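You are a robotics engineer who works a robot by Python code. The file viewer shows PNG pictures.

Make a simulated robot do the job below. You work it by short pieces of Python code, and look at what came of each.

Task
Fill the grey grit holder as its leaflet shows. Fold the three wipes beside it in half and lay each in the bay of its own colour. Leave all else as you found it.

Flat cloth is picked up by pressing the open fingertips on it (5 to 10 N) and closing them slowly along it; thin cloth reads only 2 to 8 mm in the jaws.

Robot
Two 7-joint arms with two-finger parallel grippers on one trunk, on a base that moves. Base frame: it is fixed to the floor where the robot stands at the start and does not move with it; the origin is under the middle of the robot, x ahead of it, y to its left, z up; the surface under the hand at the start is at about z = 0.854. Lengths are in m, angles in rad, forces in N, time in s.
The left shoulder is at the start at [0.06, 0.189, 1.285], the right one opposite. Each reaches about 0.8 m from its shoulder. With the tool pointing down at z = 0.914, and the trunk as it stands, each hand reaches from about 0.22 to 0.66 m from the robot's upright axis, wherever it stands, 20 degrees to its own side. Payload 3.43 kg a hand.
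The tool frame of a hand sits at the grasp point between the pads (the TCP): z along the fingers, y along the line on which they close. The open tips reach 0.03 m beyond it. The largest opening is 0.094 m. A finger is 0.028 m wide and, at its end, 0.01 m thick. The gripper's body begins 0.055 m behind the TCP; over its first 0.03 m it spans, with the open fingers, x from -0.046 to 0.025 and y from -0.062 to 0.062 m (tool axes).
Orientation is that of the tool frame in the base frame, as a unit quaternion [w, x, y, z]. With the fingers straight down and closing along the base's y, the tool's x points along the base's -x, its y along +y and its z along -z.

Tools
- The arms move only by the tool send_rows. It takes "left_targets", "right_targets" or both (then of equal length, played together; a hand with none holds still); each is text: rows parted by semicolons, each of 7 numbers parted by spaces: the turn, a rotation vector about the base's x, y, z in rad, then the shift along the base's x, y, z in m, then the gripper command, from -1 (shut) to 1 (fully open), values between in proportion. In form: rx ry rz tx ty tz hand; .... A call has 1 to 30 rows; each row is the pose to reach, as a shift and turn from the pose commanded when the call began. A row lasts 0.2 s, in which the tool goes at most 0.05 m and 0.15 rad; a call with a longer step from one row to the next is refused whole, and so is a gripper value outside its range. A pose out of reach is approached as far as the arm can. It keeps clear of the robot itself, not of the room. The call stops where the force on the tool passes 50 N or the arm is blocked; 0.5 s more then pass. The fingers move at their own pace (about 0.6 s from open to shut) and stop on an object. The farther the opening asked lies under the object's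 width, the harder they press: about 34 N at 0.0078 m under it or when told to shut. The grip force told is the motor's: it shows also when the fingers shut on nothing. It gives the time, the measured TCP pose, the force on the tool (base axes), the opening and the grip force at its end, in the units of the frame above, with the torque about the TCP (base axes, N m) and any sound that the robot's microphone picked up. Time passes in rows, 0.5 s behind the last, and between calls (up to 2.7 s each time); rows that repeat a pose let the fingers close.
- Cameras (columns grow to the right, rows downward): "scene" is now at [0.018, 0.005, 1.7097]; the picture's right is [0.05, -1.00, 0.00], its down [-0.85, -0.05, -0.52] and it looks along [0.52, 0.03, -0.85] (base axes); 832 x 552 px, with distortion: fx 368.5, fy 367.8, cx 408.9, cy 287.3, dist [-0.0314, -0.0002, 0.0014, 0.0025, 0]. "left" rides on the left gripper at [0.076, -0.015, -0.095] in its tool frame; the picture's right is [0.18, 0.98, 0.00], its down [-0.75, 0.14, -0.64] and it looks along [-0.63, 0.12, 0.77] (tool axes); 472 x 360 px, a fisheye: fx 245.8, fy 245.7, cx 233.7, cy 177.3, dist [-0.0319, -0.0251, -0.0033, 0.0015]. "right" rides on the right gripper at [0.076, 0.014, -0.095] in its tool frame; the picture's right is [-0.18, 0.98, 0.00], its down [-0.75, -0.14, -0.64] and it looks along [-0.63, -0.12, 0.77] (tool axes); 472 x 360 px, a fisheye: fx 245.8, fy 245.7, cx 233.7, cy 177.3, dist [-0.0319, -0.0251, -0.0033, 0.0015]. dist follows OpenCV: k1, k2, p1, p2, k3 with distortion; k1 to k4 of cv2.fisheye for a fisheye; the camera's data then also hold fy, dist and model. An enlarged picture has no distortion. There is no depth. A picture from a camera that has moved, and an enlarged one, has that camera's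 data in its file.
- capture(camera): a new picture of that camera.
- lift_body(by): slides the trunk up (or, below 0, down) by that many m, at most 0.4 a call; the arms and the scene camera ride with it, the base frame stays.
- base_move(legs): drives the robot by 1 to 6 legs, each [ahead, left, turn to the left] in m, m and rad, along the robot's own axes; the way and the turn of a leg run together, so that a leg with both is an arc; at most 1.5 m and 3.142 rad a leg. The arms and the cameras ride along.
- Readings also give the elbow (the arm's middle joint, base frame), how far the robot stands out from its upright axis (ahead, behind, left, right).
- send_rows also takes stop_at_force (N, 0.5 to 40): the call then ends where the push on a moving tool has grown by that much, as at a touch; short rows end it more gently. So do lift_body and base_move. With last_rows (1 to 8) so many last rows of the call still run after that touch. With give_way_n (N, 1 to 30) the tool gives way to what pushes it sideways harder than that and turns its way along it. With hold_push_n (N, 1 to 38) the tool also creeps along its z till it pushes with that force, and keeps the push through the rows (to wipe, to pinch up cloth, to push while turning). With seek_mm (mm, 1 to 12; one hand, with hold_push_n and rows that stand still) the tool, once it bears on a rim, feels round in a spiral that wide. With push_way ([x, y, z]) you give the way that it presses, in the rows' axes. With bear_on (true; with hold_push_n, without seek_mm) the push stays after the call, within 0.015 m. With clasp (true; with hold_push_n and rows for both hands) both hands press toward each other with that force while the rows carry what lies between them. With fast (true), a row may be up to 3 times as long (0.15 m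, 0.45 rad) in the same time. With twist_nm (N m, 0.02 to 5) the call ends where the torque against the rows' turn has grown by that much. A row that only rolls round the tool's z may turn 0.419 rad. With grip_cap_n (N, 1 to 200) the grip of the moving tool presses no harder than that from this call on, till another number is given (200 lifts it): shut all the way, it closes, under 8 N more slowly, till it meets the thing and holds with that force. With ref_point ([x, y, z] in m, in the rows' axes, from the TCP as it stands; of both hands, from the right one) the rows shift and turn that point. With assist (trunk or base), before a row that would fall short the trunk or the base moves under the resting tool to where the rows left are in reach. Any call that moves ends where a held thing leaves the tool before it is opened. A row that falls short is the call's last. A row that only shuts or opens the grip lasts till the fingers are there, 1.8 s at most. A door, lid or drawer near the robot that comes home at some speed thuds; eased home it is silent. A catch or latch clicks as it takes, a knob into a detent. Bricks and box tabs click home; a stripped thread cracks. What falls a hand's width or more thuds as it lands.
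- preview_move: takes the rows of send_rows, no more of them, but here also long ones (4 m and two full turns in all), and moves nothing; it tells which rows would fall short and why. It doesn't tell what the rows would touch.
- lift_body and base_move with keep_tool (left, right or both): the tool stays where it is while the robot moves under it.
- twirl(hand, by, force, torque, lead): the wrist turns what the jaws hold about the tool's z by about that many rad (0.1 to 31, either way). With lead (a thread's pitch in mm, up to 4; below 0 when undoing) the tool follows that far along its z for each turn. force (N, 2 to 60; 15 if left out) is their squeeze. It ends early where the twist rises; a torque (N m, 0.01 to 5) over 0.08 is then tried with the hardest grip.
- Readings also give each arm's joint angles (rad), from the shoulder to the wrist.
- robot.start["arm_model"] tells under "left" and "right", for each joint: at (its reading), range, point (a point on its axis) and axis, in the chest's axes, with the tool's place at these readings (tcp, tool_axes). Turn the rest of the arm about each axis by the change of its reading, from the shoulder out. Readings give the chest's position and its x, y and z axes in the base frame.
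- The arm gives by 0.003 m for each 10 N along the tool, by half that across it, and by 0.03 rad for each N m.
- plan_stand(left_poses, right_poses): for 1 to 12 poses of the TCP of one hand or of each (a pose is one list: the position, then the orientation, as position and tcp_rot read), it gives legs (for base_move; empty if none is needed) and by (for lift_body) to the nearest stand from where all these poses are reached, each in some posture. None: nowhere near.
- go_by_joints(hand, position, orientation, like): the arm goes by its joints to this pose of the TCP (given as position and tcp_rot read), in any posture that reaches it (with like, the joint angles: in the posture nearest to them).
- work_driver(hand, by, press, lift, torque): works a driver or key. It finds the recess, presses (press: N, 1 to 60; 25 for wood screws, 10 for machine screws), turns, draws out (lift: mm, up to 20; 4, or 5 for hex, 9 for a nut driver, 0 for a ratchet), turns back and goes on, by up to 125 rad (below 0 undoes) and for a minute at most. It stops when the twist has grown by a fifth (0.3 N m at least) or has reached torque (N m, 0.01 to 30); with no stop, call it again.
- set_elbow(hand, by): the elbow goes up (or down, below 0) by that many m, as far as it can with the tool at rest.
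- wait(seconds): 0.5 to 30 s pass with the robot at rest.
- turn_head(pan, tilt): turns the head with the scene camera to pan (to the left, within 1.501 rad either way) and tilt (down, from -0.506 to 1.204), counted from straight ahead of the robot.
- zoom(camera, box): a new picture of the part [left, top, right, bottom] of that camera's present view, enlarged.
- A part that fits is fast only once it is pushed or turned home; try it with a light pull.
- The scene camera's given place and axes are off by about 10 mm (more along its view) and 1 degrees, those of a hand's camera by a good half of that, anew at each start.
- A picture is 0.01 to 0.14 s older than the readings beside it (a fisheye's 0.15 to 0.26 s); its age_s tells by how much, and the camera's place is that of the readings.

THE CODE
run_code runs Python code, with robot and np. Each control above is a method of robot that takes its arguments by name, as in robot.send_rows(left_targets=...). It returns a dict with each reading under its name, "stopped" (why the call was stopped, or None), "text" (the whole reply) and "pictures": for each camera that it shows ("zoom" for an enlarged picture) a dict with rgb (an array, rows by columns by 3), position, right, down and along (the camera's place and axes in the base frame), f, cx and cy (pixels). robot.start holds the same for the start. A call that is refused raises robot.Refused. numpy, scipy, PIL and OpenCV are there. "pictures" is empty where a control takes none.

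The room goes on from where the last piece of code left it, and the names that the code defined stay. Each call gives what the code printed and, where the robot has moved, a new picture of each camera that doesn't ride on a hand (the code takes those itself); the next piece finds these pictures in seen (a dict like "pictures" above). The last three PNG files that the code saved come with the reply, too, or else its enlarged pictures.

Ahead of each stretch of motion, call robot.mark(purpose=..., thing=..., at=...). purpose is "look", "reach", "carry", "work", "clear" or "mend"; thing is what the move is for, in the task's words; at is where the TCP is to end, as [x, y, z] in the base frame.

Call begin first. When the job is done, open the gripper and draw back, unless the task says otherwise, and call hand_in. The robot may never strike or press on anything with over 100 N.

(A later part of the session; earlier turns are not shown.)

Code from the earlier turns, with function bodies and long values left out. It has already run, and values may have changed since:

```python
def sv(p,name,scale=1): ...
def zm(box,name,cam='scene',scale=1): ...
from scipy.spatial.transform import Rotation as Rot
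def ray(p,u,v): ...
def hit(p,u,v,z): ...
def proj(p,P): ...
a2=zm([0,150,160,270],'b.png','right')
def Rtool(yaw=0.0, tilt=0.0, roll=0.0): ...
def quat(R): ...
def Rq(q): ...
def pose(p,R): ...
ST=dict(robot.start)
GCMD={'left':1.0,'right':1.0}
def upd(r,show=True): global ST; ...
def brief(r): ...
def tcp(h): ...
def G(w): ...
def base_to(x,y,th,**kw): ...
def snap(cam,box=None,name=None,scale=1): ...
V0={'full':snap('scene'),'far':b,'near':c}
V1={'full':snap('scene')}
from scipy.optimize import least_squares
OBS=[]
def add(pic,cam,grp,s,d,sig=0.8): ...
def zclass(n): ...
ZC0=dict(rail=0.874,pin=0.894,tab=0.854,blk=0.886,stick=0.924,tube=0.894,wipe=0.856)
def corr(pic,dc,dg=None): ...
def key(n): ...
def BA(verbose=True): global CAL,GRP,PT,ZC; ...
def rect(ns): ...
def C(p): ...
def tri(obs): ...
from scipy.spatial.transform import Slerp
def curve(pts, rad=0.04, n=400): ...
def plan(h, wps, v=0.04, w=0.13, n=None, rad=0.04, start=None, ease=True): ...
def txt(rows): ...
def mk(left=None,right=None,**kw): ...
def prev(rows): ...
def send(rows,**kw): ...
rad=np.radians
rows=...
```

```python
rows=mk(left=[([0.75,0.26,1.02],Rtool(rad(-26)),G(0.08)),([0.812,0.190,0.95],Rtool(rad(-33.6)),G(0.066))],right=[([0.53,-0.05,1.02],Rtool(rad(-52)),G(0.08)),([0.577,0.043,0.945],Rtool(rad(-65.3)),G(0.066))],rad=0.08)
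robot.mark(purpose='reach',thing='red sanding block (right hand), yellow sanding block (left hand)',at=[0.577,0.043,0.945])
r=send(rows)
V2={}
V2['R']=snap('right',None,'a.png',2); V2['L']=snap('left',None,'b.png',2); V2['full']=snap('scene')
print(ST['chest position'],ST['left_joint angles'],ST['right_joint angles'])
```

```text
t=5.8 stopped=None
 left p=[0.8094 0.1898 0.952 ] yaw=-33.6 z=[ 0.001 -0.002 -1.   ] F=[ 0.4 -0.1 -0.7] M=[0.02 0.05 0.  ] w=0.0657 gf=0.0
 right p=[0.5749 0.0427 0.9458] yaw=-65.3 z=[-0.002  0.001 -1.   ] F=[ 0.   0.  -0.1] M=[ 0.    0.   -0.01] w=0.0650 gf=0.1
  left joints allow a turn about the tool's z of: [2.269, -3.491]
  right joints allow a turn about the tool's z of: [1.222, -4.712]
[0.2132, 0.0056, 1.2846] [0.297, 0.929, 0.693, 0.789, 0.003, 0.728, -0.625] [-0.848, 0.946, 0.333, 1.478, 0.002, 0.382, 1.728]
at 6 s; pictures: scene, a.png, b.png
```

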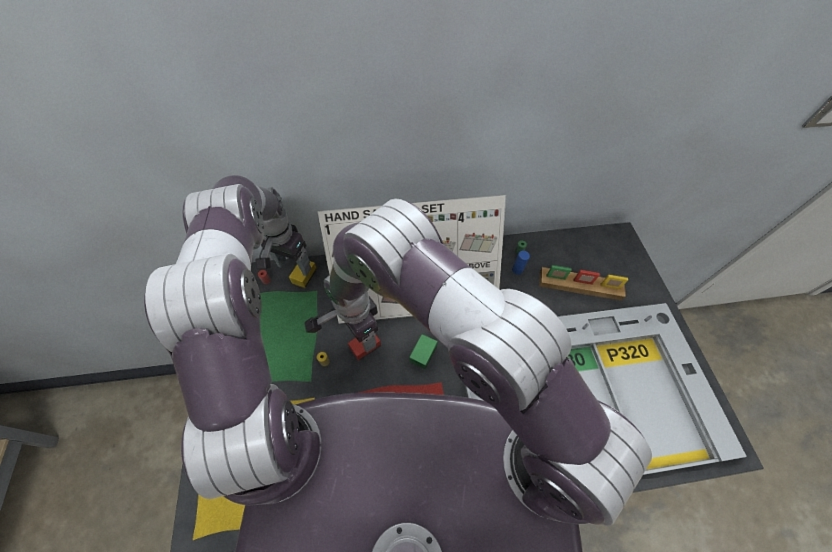

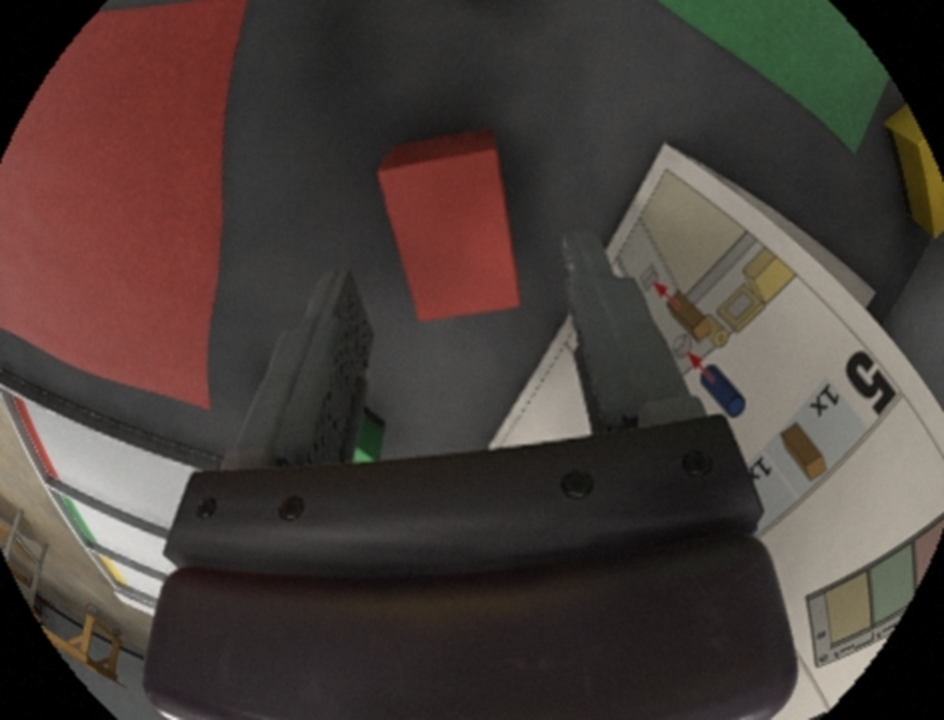

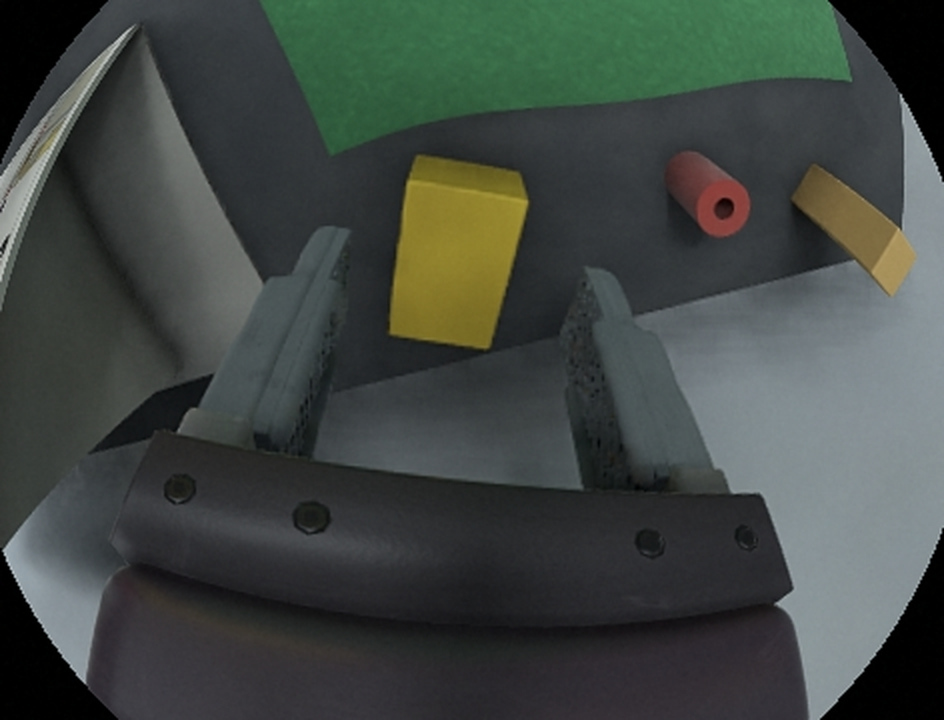

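```python
V2['rail']=snap('scene',[560,290,720,396],'a.png',1.5)
V2['rack']=snap('scene',[505,225,635,311],'b.png',1.5)
V2['front']=snap('scene',[620,380,770,480],'c.png',1.5)
```

```text
at 6 s; pictures: a.png, b.png, c.png
```

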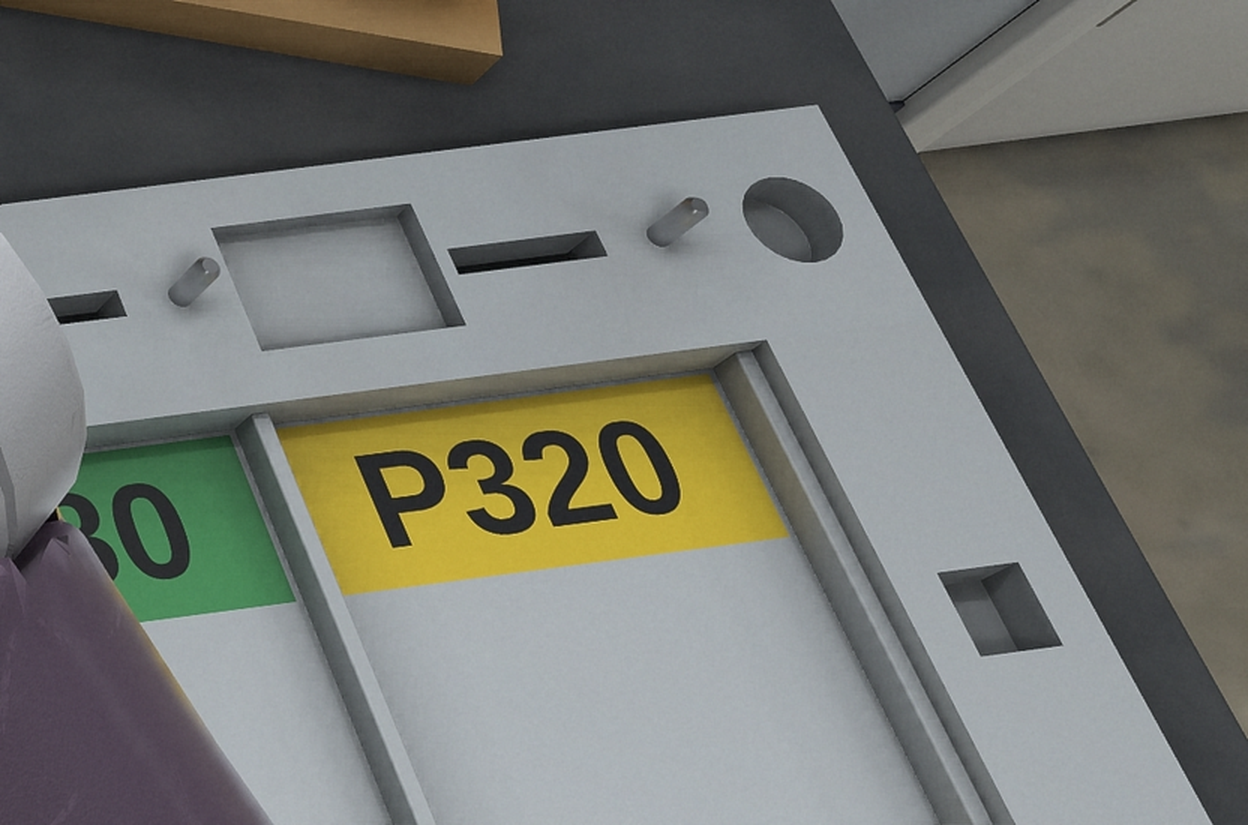

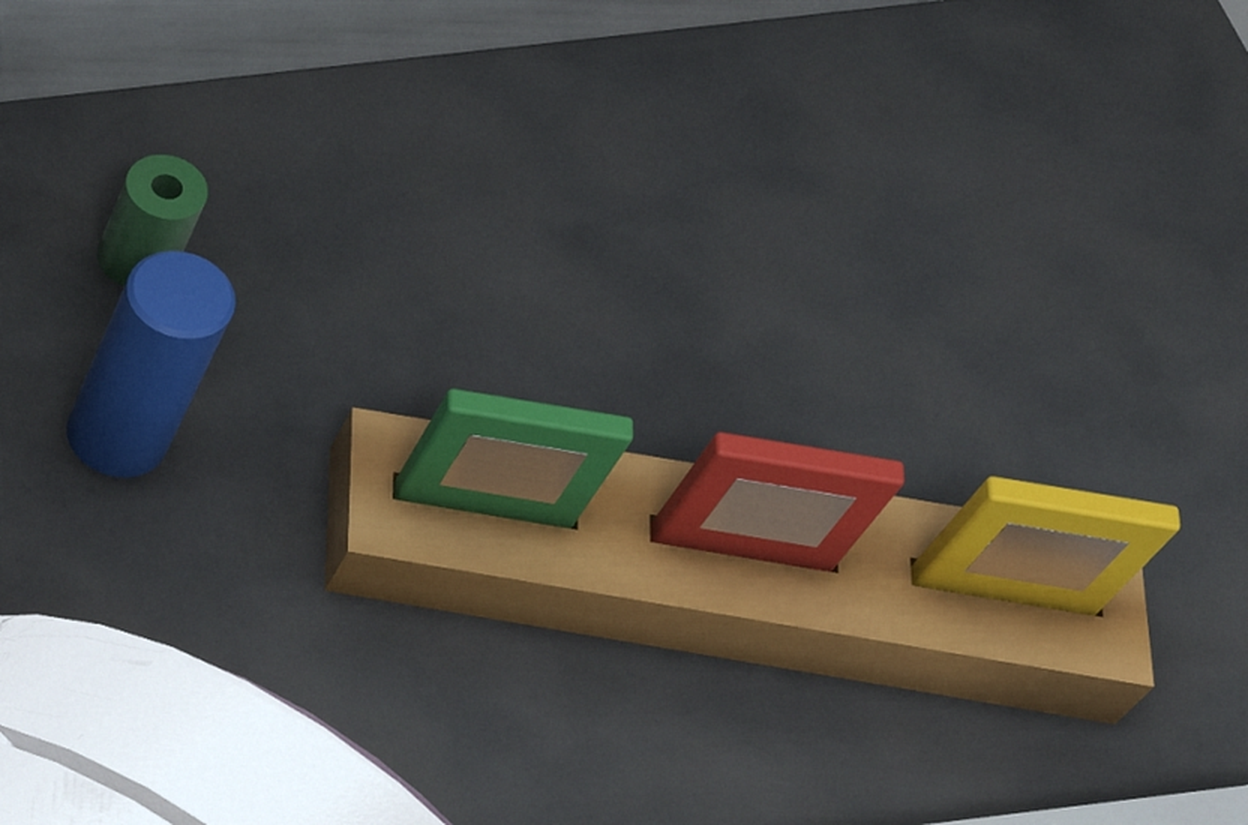

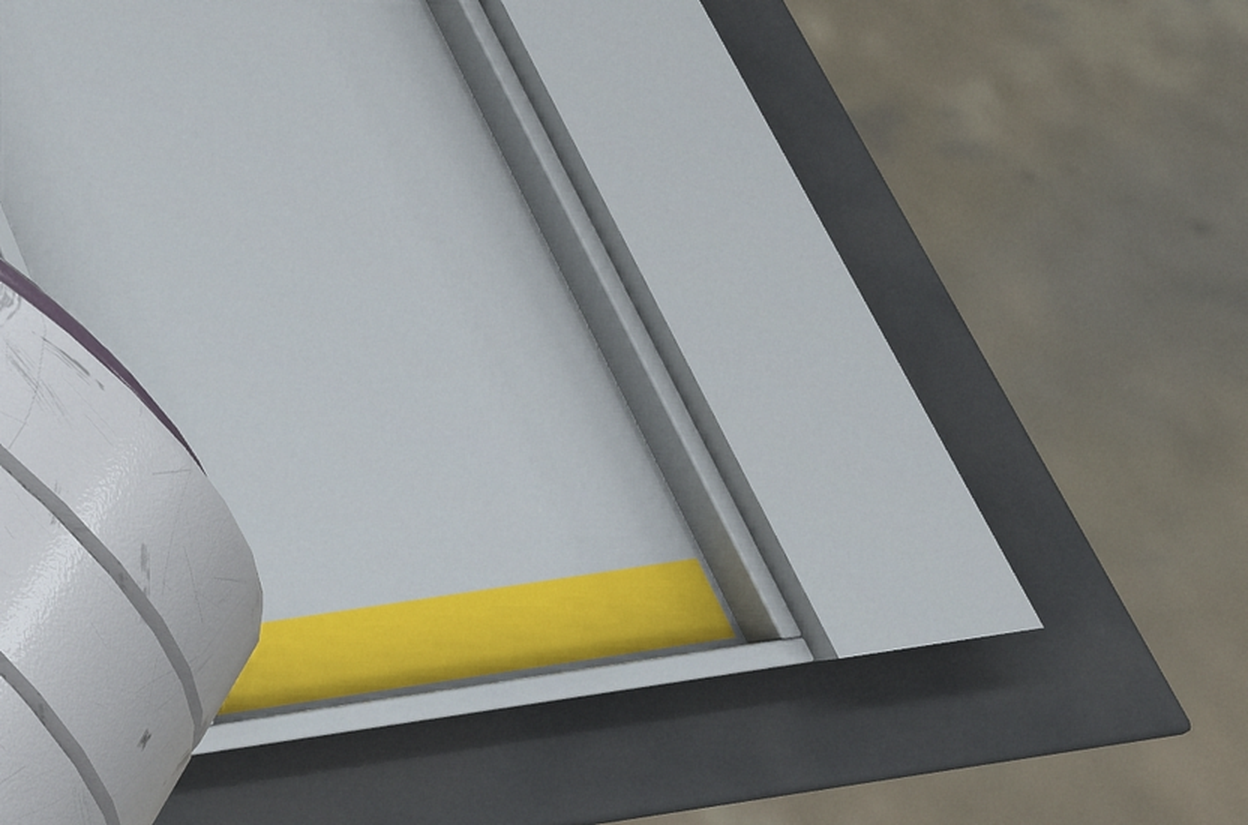

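```python
V2['R1']=snap('right',[145,40,345,240],'a.png',2)
V2['L1']=snap('left',[140,50,320,230],'b.png',2)
V2['L2']=snap('left',[320,20,470,170],'c.png',2)
```

```text
at 6 s; pictures: a.png, b.png, c.png
```

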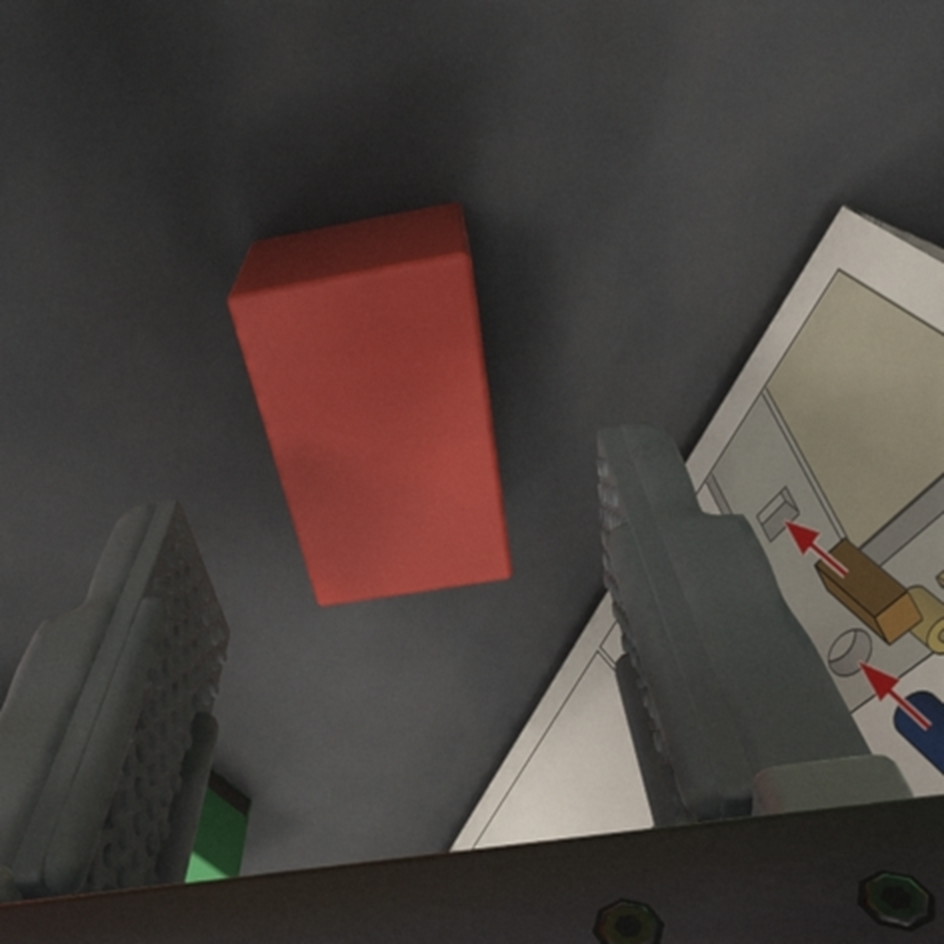

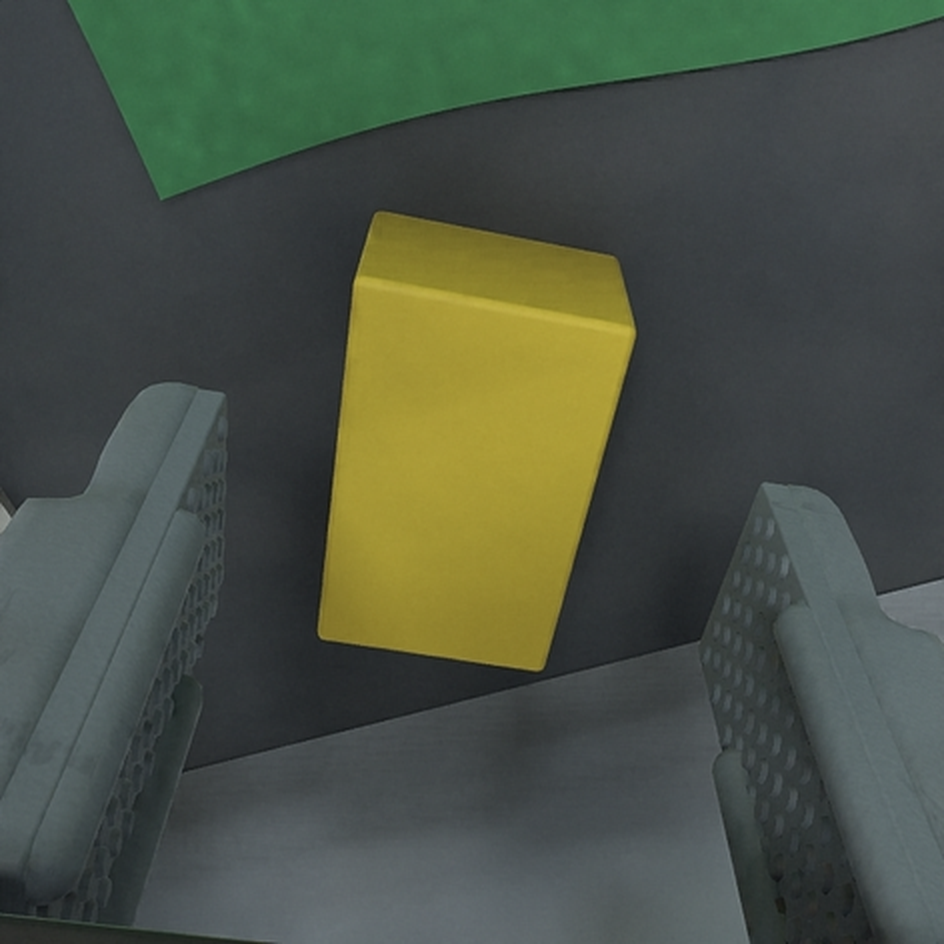

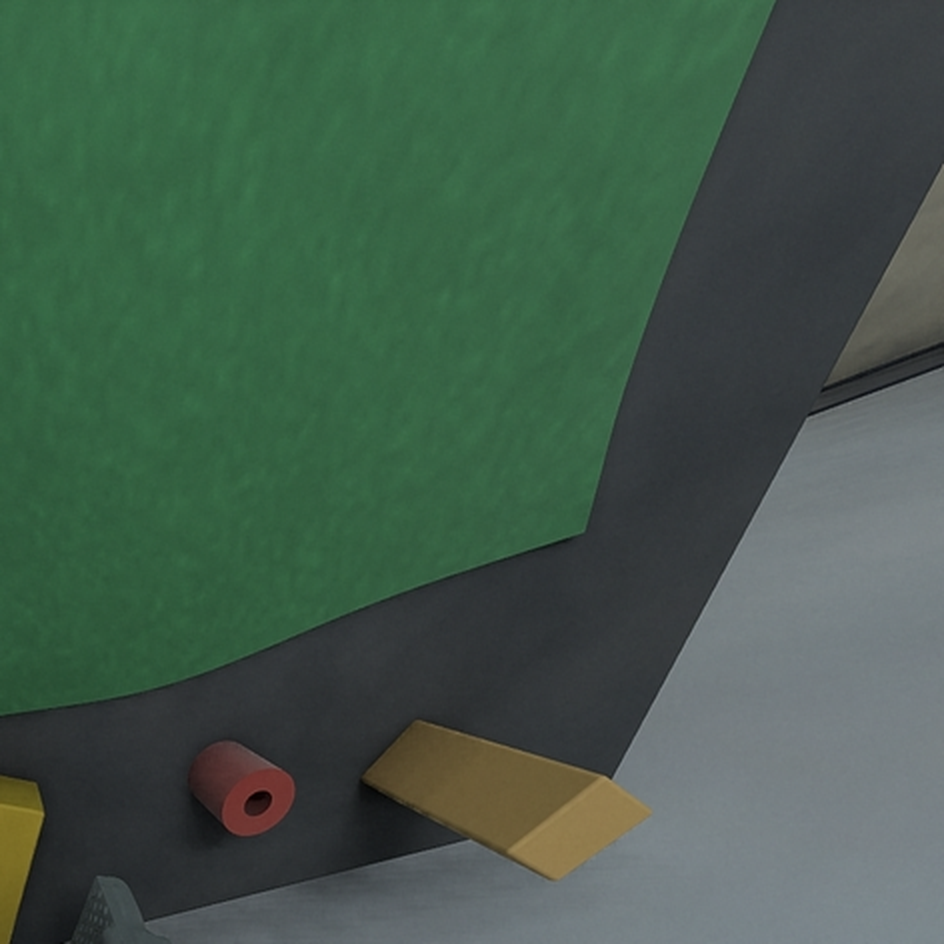

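```python
add(V2['rail'],'scene','S2',1.5,dict(pk3_bl=(212,227),pk3_br=(411,204),pk3_fr=(466,325),pk3_fl=(262,351),sl3_bl=(447,248),sl3_br=(595,231),sl3_fr=(608,256),sl3_fl=(458,274),sl2_br=(117,290),sl2_fr=(127,317),pin2=(209,265),pin3=(697,206),hole=(793,220),rail_br=(818,105),in_br=(766,340),sq_bl=(937,573),sq_br=(1018,562),sq_fr=(1063,645),sq_fl=(982,656)))
add(V2['R1'],'right','R2',2,dict(r_b=(227,298),r_a=(471,251),r_d=(512,578),r_c=(318,607),r_b0=(252,241),r_a0=(461,203),leafL=(844,206),g_a0=(251,799)))
add(V2['R'],'right','R2',2,dict(rw_br=(209,408),gw_br=(855,152)),0.7)
add(V2['L1'],'left','L2',2,dict(y_b=(354,278),y_a=(637,330),y_d=(544,672),y_c=(316,638),y_b0=(374,210),y_a0=(617,256),gw_br=(161,200)))
add(V2['L2'],'left','L2',2,dict(rtube=(257,803),s_f=(607,776),s_l=(652,812),s_b=(555,881),s_r=(507,852),s_f0=(415,719),s_r0=(360,779),gw_bl=(586,532)))
add(V2['L'],'left','L2',2,dict(leafL=(139,22)),0.7)
TIPS=[]
def addtip(pic,s,sgn,u,v): TIPS.append((pic,sgn,(u+.5)/s-.5,(v+.5)/s-.5))
addtip(V2['R1'],2,-1,176,500); addtip(V2['R1'],2,1,598,431); addtip(V1['R2'],2,-1,471,620); addtip(V1['R1'],2,1,547,762)
addtip(V2['L1'],2,-1,224,393); addtip(V2['L1'],2,1,763,484); addtip(V1['L1'],2,-1,125,19)
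def ptool(pic):
    h=pic['cam']; return np.array(pic['st'][h+'_position']),Rq(pic['st'][h+'_tcp_rot'])
def BA(verbose=True):
    global CAL,GRP,PT,ZC,XTIP
    names=sorted({key(o[1]) for o in OBS}); zs=sorted({zclass(o[1]) for o in OBS}); grps=sorted({o[0]['grp'] for o in OBS}); cams=['scene','left','right']
    init={}
    for o in OBS: init.setdefault(key(o[1]),hit(o[0],o[2],o[3],ZC0.get(zclass(o[1]),0.856))[:2])
    x0=np.concatenate([np.zeros(18),np.zeros(6*len(grps)),[ZC0.get(z,0.856) for z in zs],np.concatenate([init[n] for n in names]),[0.007,0.0,0.03]])
    o1=18+6*len(grps); o2=o1+len(zs)
    byp={}
    for o in OBS: byp.setdefault(id(o[0]),[]).append(o)
    pre=[(L[0][0],np.array([names.index(key(o[1])) for o in L]),np.array([zs.index(zclass(o[1])) for o in L]),np.array([[o[2],o[3]] for o in L]),np.array([o[4] for o in L]),[o[1] for o in L]) for L in byp.values()]
    def res(x,det=False):
        out=[]; XY=x[o2:-3].reshape(-1,2); Z=x[o1:o2]
        for pic,ni,zi,uv,sg,nn in pre:
            ci=cams.index(pic['cam']); gi=grps.index(pic['grp'])
            q=corr(pic,x[6*ci:6*ci+6],x[18+6*gi:24+6*gi])
            e=proj(q,np.column_stack([XY[ni],Z[zi]]))-uv
            if det:
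                bad=[(n,ee.round(1).tolist()) for n,ee in zip(nn,e) if np.abs(ee).max()>2]
                if bad: print(pic['grp'],'rms %.2f'%np.sqrt((e**2).mean()),bad)
            out.append((e/sg[:,None]).ravel())
        for pic,sg,u,v in TIPS:
            ci=cams.index(pic['cam']); q=corr(pic,x[6*ci:6*ci+6]); p_,R_=ptool(pic); w_=pic['st'][pic['cam']+'_gripper_width']
            e=proj(q,p_+R_@np.array([x[-3],sg*(w_/2+x[-2]),x[-1]]))[0]-[u,v]
            if det: print('tip',pic['cam'],e.round(1))
            out.append(e/1.5)
        out.append((x[-3:]-[0.007,0,0.03])/[0.004,0.001,0.001])
        out.append(x[0:6]/np.array([.006,.006,.01,.012,.012,.012])); out.append(x[6:18]/np.tile([.004,.004,.005,.007,.007,.007],2))
        for gi,g in enumerate(grps):
            out.append(x[18+6*gi:24+6*gi]/(np.array([.001]*3+[.002]*3) if g[0]=='S' else np.array([.002]*3+[.004]*3)))
        out.append([(Z[zs.index('tab')]-0.854)/0.002])
        return np.concatenate(out)
    s=least_squares(res,x0,x_scale=0.001,loss='soft_l1',f_scale=2); x=s.x
    CAL={c_:x[6*i:6*i+6] for i,c_ in enumerate(cams)}; GRP={g:x[18+6*i:24+6*i] for i,g in enumerate(grps)}
    ZC=dict(zip(zs,x[o1:o2])); PT=dict(zip(names,x[o2:-3].reshape(-1,2))); XTIP=x[-3:]
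    if verbose:
        res(x,True)
        for k,v in {**CAL,**GRP}.items(): print(k,v*1000)
        print({k:round(float(v),4) for k,v in ZC.items()},XTIP)
BA()
for n in('pk1','pk2','pk3','sl1','sl2','sl3','sq'): rect([n+'_fl',n+'_bl',n+'_br',n+'_fr'])
CB={n:rect([n+'_b',n+'_a',n+'_d',n+'_c']) for n in 'rgy'}
def told(P,pic):
    # world point -> where it lies in the frame of the told tool pose of this picture
    a_=corr(pic,CAL[pic['cam']],GRP[pic['grp']]); b_=corr(pic,CAL[pic['cam']])
    A=np.stack([a_['right'],a_['down'],a_['along']],1); B=np.stack([b_['right'],b_['down'],b_['along']],1)
    return b_['position']+B@A.T@(np.array(P)-a_['position'])
for n,pic in(('r',V2['R1']),('y',V2['L1'])):
    P=told([*CB[n],ZC['blk']],pic); p_,R_=ptool(pic); print(n,'told',P,'tool',R_.T@(P-p_))
```

```text
R1 rms 1.00 [('r_b0', [-5.2, 0.1])]
S0 rms 0.71 [('y_c0', [0.6, -2.9])]
R0 rms 1.32 [('rail_fl', [0.8, 5.6])]
R0 rms 1.11 [('pk3_bl', [3.2, 0.8])]
R2 rms 25.97 [('g_a0', [-82.8, -62.7])]
tip right [0.7 2. ]
tip right [-0.3  0.6]
tip right [-0.4 -0.8]
tip right [-0.3 -1.4]
tip left [0.2 1. ]
tip left [0.1 0.1]
tip left [ 0.1 -0.4]
scene [  3.8069  -2.6349 -18.1513 -17.0132  -1.6559  10.4774]
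left [ 0.7901  0.3148  1.6259  6.4308 -5.6884  4.5287]
right [  0.7875   0.8974 -11.1394  -4.7047  -0.1333   1.7272]
L0 [-0.8248 -0.2108 -0.4936 -0.4427  0.8309 -0.5822]
L1 [-2.6693 -0.6096  0.3421  0.0771  4.2234 -1.2062]
L2 [-1.3009 -0.6681 -1.8145 -1.0068  0.1572 -1.0867]
R0 [ 3.3545  0.8125  0.7155 -0.4705 -1.8607 -0.7348]
R1 [-0.8146  0.1709  1.6544 -2.6017 -3.6913  0.8672]
R2 [ 3.6197  1.0854  0.2433  4.8972 -3.3458 -0.7261]
S0 [-0.158   0.0514  0.243  -0.0803 -0.2352 -0.3512]
S1 [ 0.1228 -0.0976 -0.08    0.1478  0.3456 -0.1432]
S2 [-0.0127 -0.0896 -0.0094  0.2433  0.2034  0.2887]
{'blk': 0.8845, 'leafL': 0.8563, 'leafR': 0.8545, 'pin': 0.8982, 'rail': 0.8755, 'stick': 0.9206, 'tab': 0.8526, 'tube': 0.8878, 'wipe': 0.8532} [0.013  0.0015 0.0301]
pk1_fl [ 0.5218 -0.2226] e1 0.0445 @-5.0  e2 0.0697 @-94.9
pk2_fl [ 0.5076 -0.3885] e1 0.0446 @-4.6  e2 0.0697 @-94.9
pk3_fl [ 0.4934 -0.5545] e1 0.0446 @-4.9  e2 0.0694 @-95.0
sl1_fl [ 0.5161 -0.2884] e1 0.0092 @-6.5  e2 0.0519 @-95.0
sl2_fl [ 0.5019 -0.4546] e1 0.0091 @-5.8  e2 0.0516 @-95.1
sl3_fl [ 0.4877 -0.6204] e1 0.0093 @-5.3  e2 0.0518 @-95.2
sq_fl [ 0.3448 -0.7022] e1 0.0266 @-4.4  e2 0.0265 @-94.6
r_b [0.5764 0.0437] e1 0.0420 @24.4  e2 0.0671 @-65.8
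g_b [ 0.5268 -0.0943] e1 0.0418 @50.8  e2 0.0666 @-39.4
y_b [0.8212 0.1784] e1 0.0423 @56.0  e2 0.0672 @-33.7
r told [0.5723 0.0418 0.8846] tool [ 0.0002 -0.0026  0.0612]
y told [0.8226 0.1793 0.8863] tool [-0.0166 -0.0013  0.0658]
at 6 s; pictures: none, as the robot has not moved
```

```python
OBS=[(o if not(o[0] is V2['R1'] and o[1]=='g_a0') else (o[0],'g_d0')+o[2:]) for o in OBS]
BA(False)
CB={n:rect([n+'_b',n+'_a',n+'_d',n+'_c']) for n in 'rgy'}
Pr=told([*CB['r'],ZC['blk']],V2['R1']); Py=told([*CB['y'],ZC['blk']],V2['L1']); print(Pr,Py,CAL['right']*1000,CAL['left']*1000)
def addrows(rows,extra):
    # extra: dict hand -> list of gripper values for rows that stand still
    out={}
    for h,x in rows.items():
        L=[x[-1].copy() for _ in next(iter(extra.values()))]
        if h in extra:
            for r_,g in zip(L,extra[h]): r_[6]=g
        out[h]=np.vstack([x]+L)
    return out
yoff=np.array([np.cos(rad(146.4)),np.sin(rad(146.4)),0])*0.003
rows=mk(left=[(Py+yoff+[0,0,0.04],Rtool(rad(-33.8)),None),(Py+yoff+[0,0,0.012],None,None)],right=[(Pr+[0,0,0.04],Rtool(rad(-65.7)),None),(Pr+[0,0,0.012],None,None)],v=0.018,rad=0.015)
rows=addrows(rows,{'left':[G(0.066),-1],'right':[G(0.066),-1]})
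robot.mark(purpose='reach',thing='red and yellow sanding blocks',at=list(Pr+[0,0,0.012]))
r=send(rows)
V3={}
V3['R1']=snap('right',[135,70,335,270],'a.png',2); V3['L1']=snap('left',[135,70,335,270],'b.png',2)
```

```text
r_b [0.5764 0.0436] e1 0.0420 @24.4  e2 0.0671 @-65.8
g_b [ 0.5267 -0.0944] e1 0.0419 @50.9  e2 0.0666 @-39.4
y_b [0.8213 0.1782] e1 0.0423 @56.0  e2 0.0672 @-33.7
[0.5722 0.0418 0.8845] [0.8225 0.1794 0.8863] [  0.6602   0.3883 -11.3604  -7.9343   0.7068   1.3514] [ 0.8147  0.3076  1.539   6.5281 -5.8571  4.7434]
t=8.3 stopped=None
 left p=[0.8197 0.1807 0.8978] yaw=-33.6 z=[-0.002 -0.001 -1.   ] F=[-0.4  0.3  0.7] M=[ 0.04 -0.05  0.02] w=0.0403 gf=34.0
 right p=[0.5717 0.0422 0.8973] yaw=-65.3 z=[ 0.002 -0.001 -1.   ] F=[0.2 0.  2.6] M=[ 0.05  0.04 -0.01] w=0.0403 gf=34.1
  left_mean force: [-0.05, -0.14, 0.18]
  right_mean force: [0.15, -0.05, 1.18]
  left joints allow a turn about the tool's z of: [2.269, -3.491]
  right joints allow a turn about the tool's z of: [1.222, -4.712]
at 8 s; pictures: scene, a.png, b.png
```

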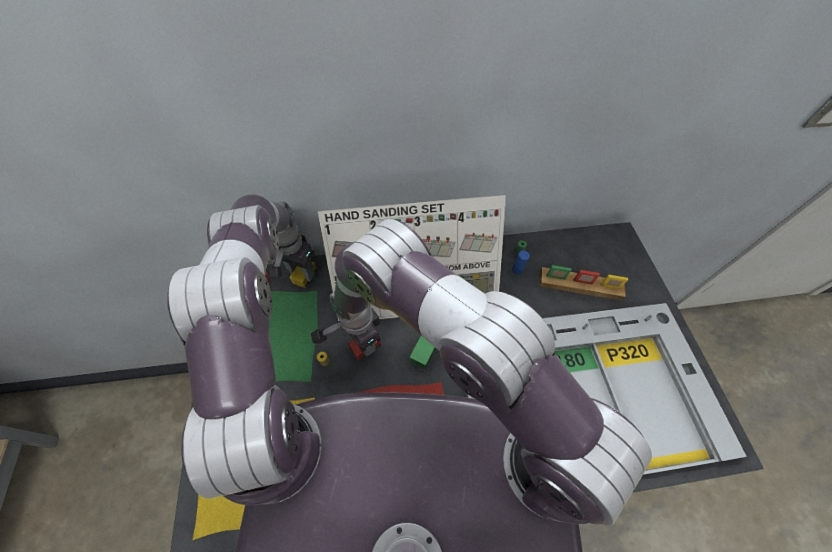

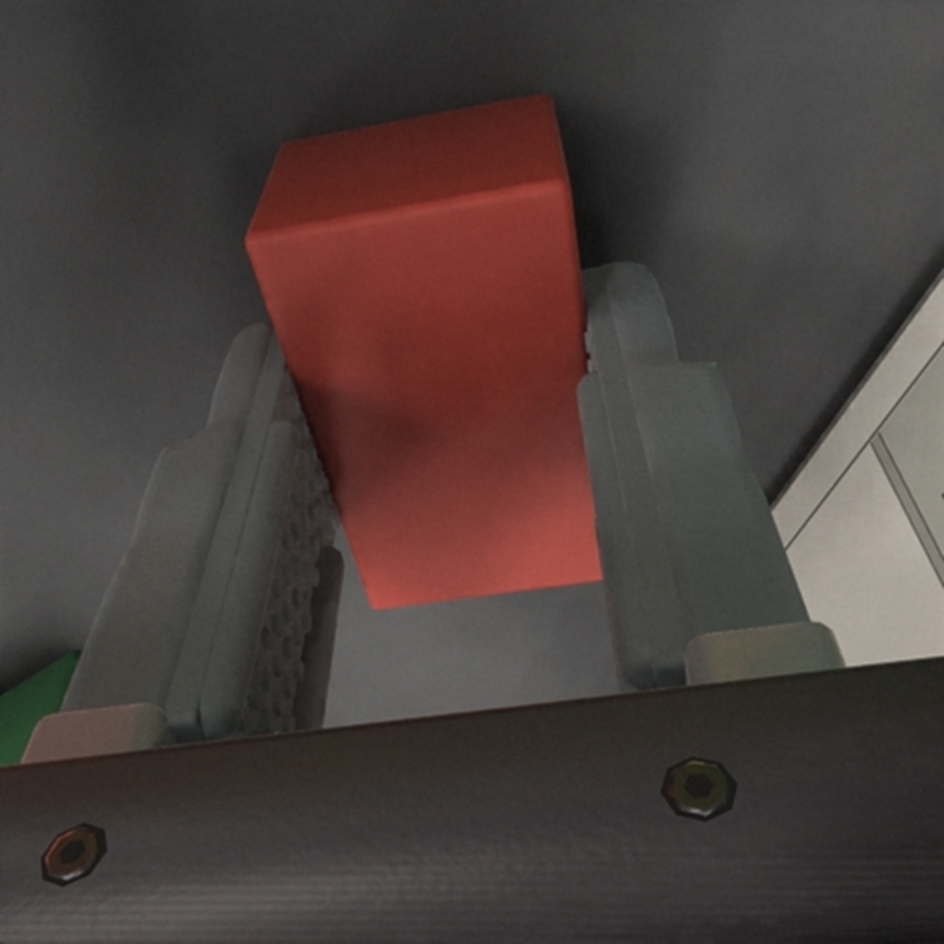

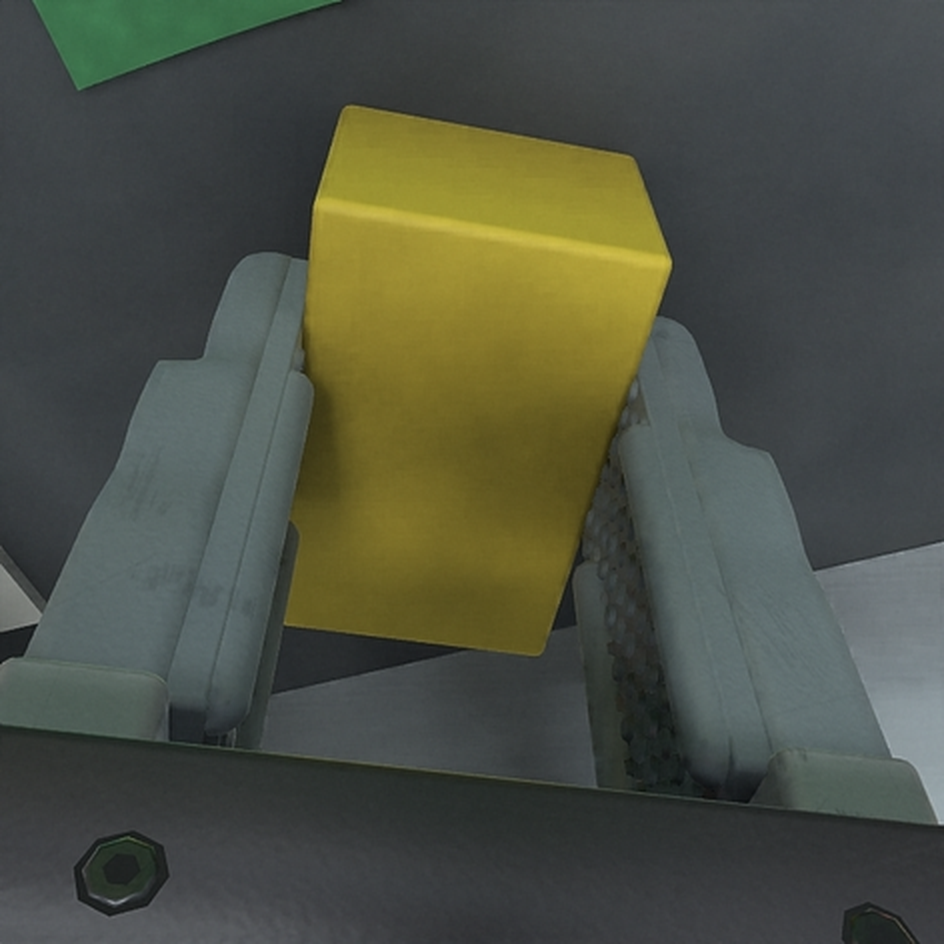

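```python
HY=rad(-95.0)
def ctr(n): return np.mean([PT[n+s] for s in('_fl','_bl','_br','_fr')],0)
pr,_=tcp('right'); pl,_=tcp('left')
tgt=np.array([*(ctr('pk1')+[-0.002,0]),0.942])
rows=mk(right=[(pr+[0,0,0.07],Rtool(rad(-68)),None),(tgt+[0.003,0.02,0.025],Rtool(HY),None),(tgt,None,None)],
        left=[(pl+[-0.008,0.012,0.07],None,None),([0.66,0.22,1.01],Rtool(rad(-75)),None)],rad=0.035)
robot.mark(purpose='carry',thing='red sanding block',at=list(tgt))
if prev(rows):
    r=send(rows)
    V4={'R':snap('right',None,'a.png',2),'R1':snap('right',[135,30,335,230],'b.png',2)}
```

```text
rows 10 every row is in reach
t=10.9 stopped=None
 left p=[0.6599 0.2198 1.0099] yaw=-74.9 z=[ 0.004 -0.001 -1.   ] F=[ 0.2  0.3 -1. ] M=[-0.02  0.03  0.  ] w=0.0403 gf=34.0
 right p=[ 0.5191 -0.2226  0.9419] yaw=-95.2 z=[ 0.  0. -1.] F=[ 0.   0.1 -0.5] M=[-0.01  0.    0.  ] w=0.0403 gf=34.1
  left joints allow a turn about the tool's z of: [1.571, -4.363]
  right joints allow a turn about the tool's z of: [4.189, -6.283]
at 11 s; pictures: scene, a.png, b.png
```

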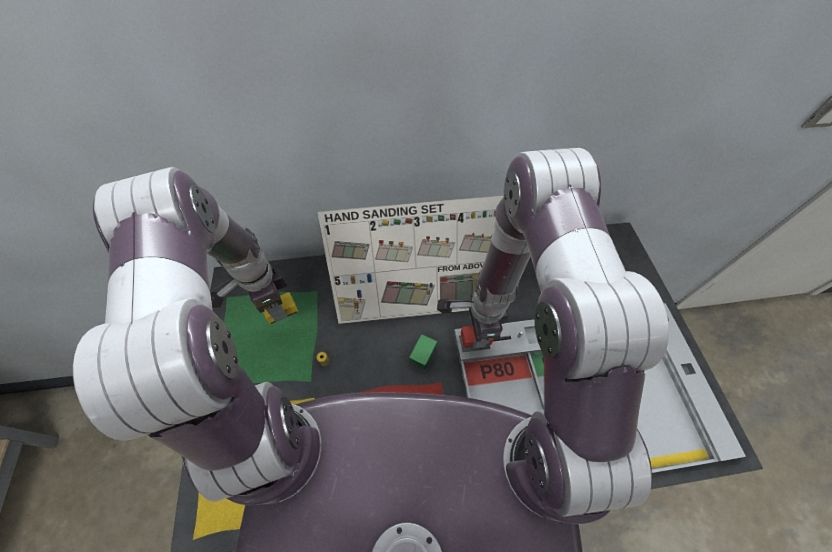

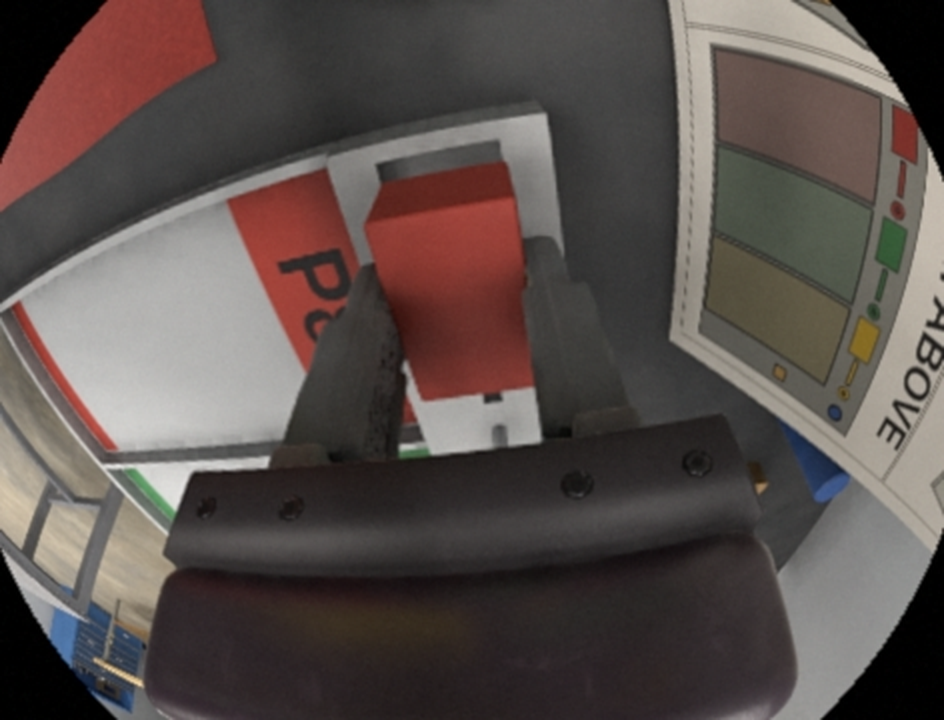

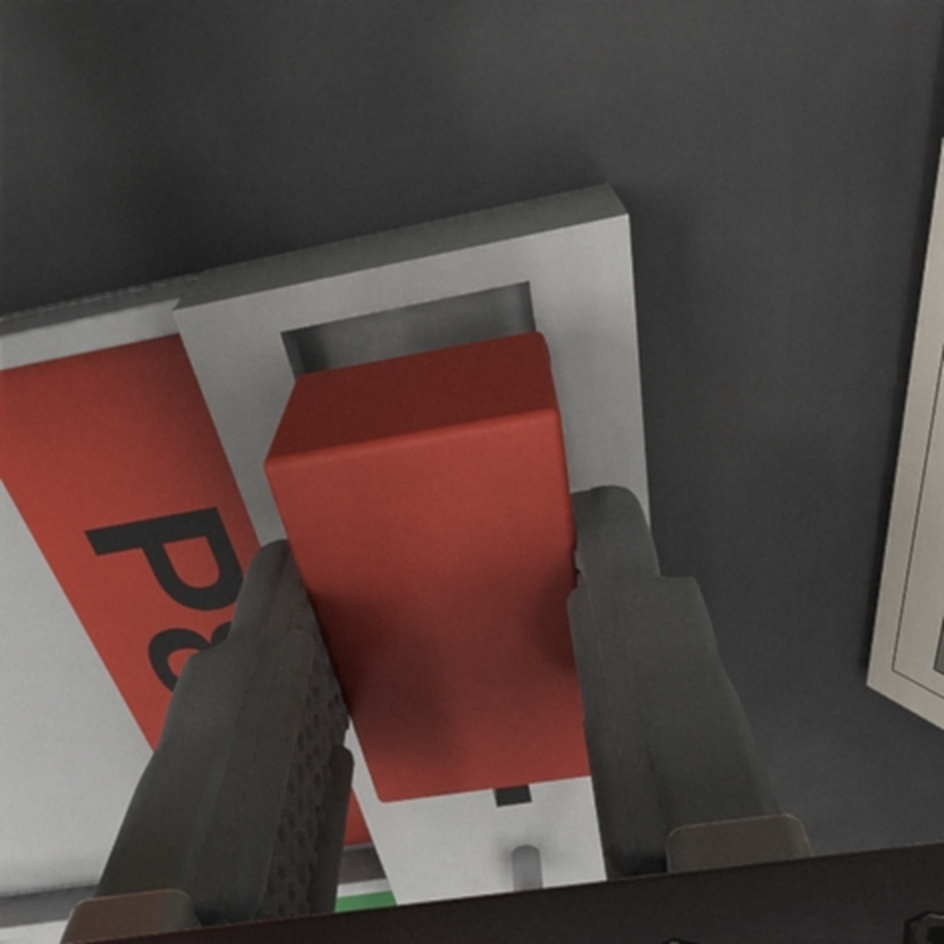

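```python
def fitobj(pic,s,pts,t0,sig_t=(0.01,0.002,0.005),sig_r=(0.01,0.03,0.01),verbose=True):
    # pts: list of (model xyz in tool-aligned axes, (u,v)); returns pose in the tool frame
    q=corr(pic,CAL[pic['cam']]); p_,R_=ptool(pic)
    M=np.array([m for m,_ in pts],float); uv=(np.array([u for _,u in pts],float)+.5)/s-.5
    def f(x):
        P=p_+(R_@(x[:3,None]+Rot.from_rotvec(x[3:]).as_matrix()@M.T)).T
        return np.concatenate([(proj(q,P)-uv).ravel()/0.6,(x[:3]-t0)/sig_t,x[3:]/sig_r])
    sol=least_squares(f,np.concatenate([t0,np.zeros(3)]),x_scale=0.001)
    if verbose: print('obj in tool mm',sol.x[:3]*1000,'rot deg',np.degrees(sol.x[3:]),'res px',(sol.fun[:-6]*0.6).round(1))
    return sol.x[:3],Rot.from_rotvec(sol.x[3:]).as_matrix()
def toldR(pic):
    return Rot.from_rotvec(GRP[pic['grp']][3:]).as_matrix().T
add(V4['R1'],'right','R4',2,dict(rail_bl=(628,214),rail_fl=(173,311),pk1_fl=(281,332),pk1_bl=(529,281),sl1_fr=(498,807),sl1_br=(531,803),leafR=(867,683)),0.6)
add(V4['R'],'right','R4',2,dict(rw_br=(217,60)),0.7)
BA()
BL_,BW_,BH_=0.0674/2,0.0422/2,0.032
# model origin: centre of the bottom face; tool z points down
t,Ro=fitobj(V4['R1'],2,[((BL_,-BW_,-BH_),(264,463)),((BL_,BW_,-BH_),(557,408)),((-BL_,-BW_,-BH_),(382,803)),((BL_,-BW_,0),(299,377)),((BL_,BW_,0),(543,331))],np.array([0,0,0.044]))
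def holder_yaw():
    d=ctr('pk3')-ctr('pk1'); return np.arctan2(d[1],d[0])
def need(pic,t,Ro,target,yaw):
    p_,R_=ptool(pic); T=told(target,pic); O=p_+R_@t
    Rt=toldR(pic)@Rtool(yaw); dR=Rot.from_matrix(Rt@(R_@Ro).T).as_rotvec()
    print('target',T,'object',O,'shift mm',(T-O)*1000,'turn deg',np.degrees(dR)); return T-O,dR
print(np.degrees(holder_yaw()))
d,dR=need(V4['R1'],t,Ro,[*ctr('pk1'),ZC['rail']],holder_yaw())
```

```text
R1 rms 1.02 [('r_b0', [-5.4, 0.1])]
S0 rms 0.70 [('y_c0', [0.6, -2.8])]
R0 rms 1.40 [('rail_fl', [0.4, 6.1])]
R0 rms 1.11 [('pk3_bl', [3.2, 0.8])]
tip right [0.5 2. ]
tip right [-0.4  0.6]
tip right [-0.5 -0.9]
tip right [-0.5 -1.2]
tip left [0.1 1. ]
tip left [0.1 0. ]
tip left [ 0.1 -0.3]
scene [  3.5687  -1.8923 -18.225  -17.2112  -1.635   11.268 ]
left [ 0.909  -0.007   1.0417  6.5902 -5.9373  5.0815]
right [  0.7485   0.3915 -11.7416  -5.6083  -0.1474   1.367 ]
L0 [-0.8094 -0.0694 -0.4764 -0.2223  0.7883 -0.5004]
L1 [-2.8863 -0.5897  0.3388  0.0381  4.3397 -1.4767]
L2 [-1.8257 -0.9023 -1.7972 -1.0698  0.3558 -1.428 ]
R0 [ 2.9274  1.4336  0.915   0.1766 -1.1267 -1.4072]
R1 [-1.3507  0.8418  1.6377 -2.3076 -2.9379 -0.355 ]
R2 [ 2.4053  1.6256  0.1512 -0.1721 -4.5927  1.9075]
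R4 [ 2.3868 -1.9413 -0.3692  2.734  -1.9708  0.5247]
S0 [-0.0744  0.2063  0.1691  0.0286 -0.4014 -0.2982]
S1 [ 0.0183 -0.1925 -0.0007  0.1702  0.4274 -0.1571]
S2 [-0.0437 -0.1137 -0.0256  0.1661  0.3118  0.2353]
{'blk': 0.8849, 'leafL': 0.8566, 'leafR': 0.8547, 'pin': 0.8989, 'rail': 0.8763, 'stick': 0.9209, 'tab': 0.853, 'tube': 0.8882, 'wipe': 0.8536} [0.0135 0.0016 0.0301]
obj in tool mm [-0.4577  0.8734 48.596 ] rot deg [-0.5041 -0.8969 -0.5075] res px [-1.3 -0.2  1.4 -0.7 -0.3 -2.1 -1.5  2.4  1.5  0.6]
-94.9352860077216
target [ 0.5175 -0.2203  0.8769] object [ 0.5199 -0.2231  0.8933] shift mm [ -2.4172   2.8231 -16.3645] turn deg [ 0.7811  0.5353 -0.284 ]
at 11 s; pictures: none, as the robot has not moved
```

```python
q=corr(V4['R1'],CAL['right']); p_,R_=ptool(V4['R1'])
def hit_tool(pic,s,u,v,z):
    q=corr(pic,CAL[pic['cam']]); p_,R_=ptool(pic)
    o=R_.T@(q['position']-p_); r=R_.T@ray(q,(u+.5)/s-.5,(v+.5)/s-.5); return o+r*(z-o[2])/r[2]
for zt in(0.010,0.0125,0.015):
    print(zt,[ (hit_tool(V4['R1'],2,u,v,zt)*1000).round(1) for u,v in[(264,463),(557,408),(382,803)]],[(hit_tool(V4['R1'],2,u,v,zt+0.032)*1000).round(1) for u,v in[(299,377),(543,331)]])
for zt in(0.0125,):
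    print(zt,[ (hit_tool(V3['R1'],2,u,v,zt)*1000).round(1) for u,v in[(245,238),(569,178),(372,610)]],[(hit_tool(V3['R1'],2,u,v,zt+0.032)*1000).round(1) for u,v in[(282,143),(551,93)]])
    print(zt,[ (hit_tool(V3['L1'],2,u,v,0.0115)*1000).round(1) for u,v in[(313,200),(673,262),(541,657)]],[(hit_tool(V3['L1'],2,u,v,0.0115+0.032)*1000).round(1) for u,v in[(344,104),(635,156)]])
V4['R2']=snap('right',[175,60,275,130],'a.png',2)
V4['S']=snap('scene',[445,315,520,365],'b.png',1.5)
```

```text
0.01 [array([ 36.5, -18.2,  10. ]), array([36.7, 20.8, 10. ]), array([-28.8, -18.4,  10. ])] [array([ 36.1, -18. ,  42. ]), array([36. , 21.1, 42. ])]
0.0125 [array([ 35.4, -18.9,  12.5]), array([35.6, 20.9, 12.5]), array([-31.3, -19.2,  12.5])] [array([ 35.3, -18.6,  44.5]), array([35.1, 21.1, 44.5])]
0.015 [array([ 34.4, -19.7,  15. ]), array([34.6, 20.9, 15. ]), array([-33.7, -20. ,  15. ])] [array([ 34.5, -19.2,  47. ]), array([34.3, 21.2, 47. ])]
0.0125 [array([ 34.8, -19. ,  12.5]), array([34.9, 21.3, 12.5]), array([-32. , -19.6,  12.5])] [array([ 34.9, -18.8,  44.5]), array([34.6, 21.3, 44.5])]
0.0125 [array([ 30.3, -20.8,  11.5]), array([30.3, 20.2, 11.5]), array([-37.1,  20.3,  11.5])] [array([ 30.5, -20.4,  43.5]), array([30.7, 19.9, 43.5])]
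at 11 s; pictures: a.png, b.png
```

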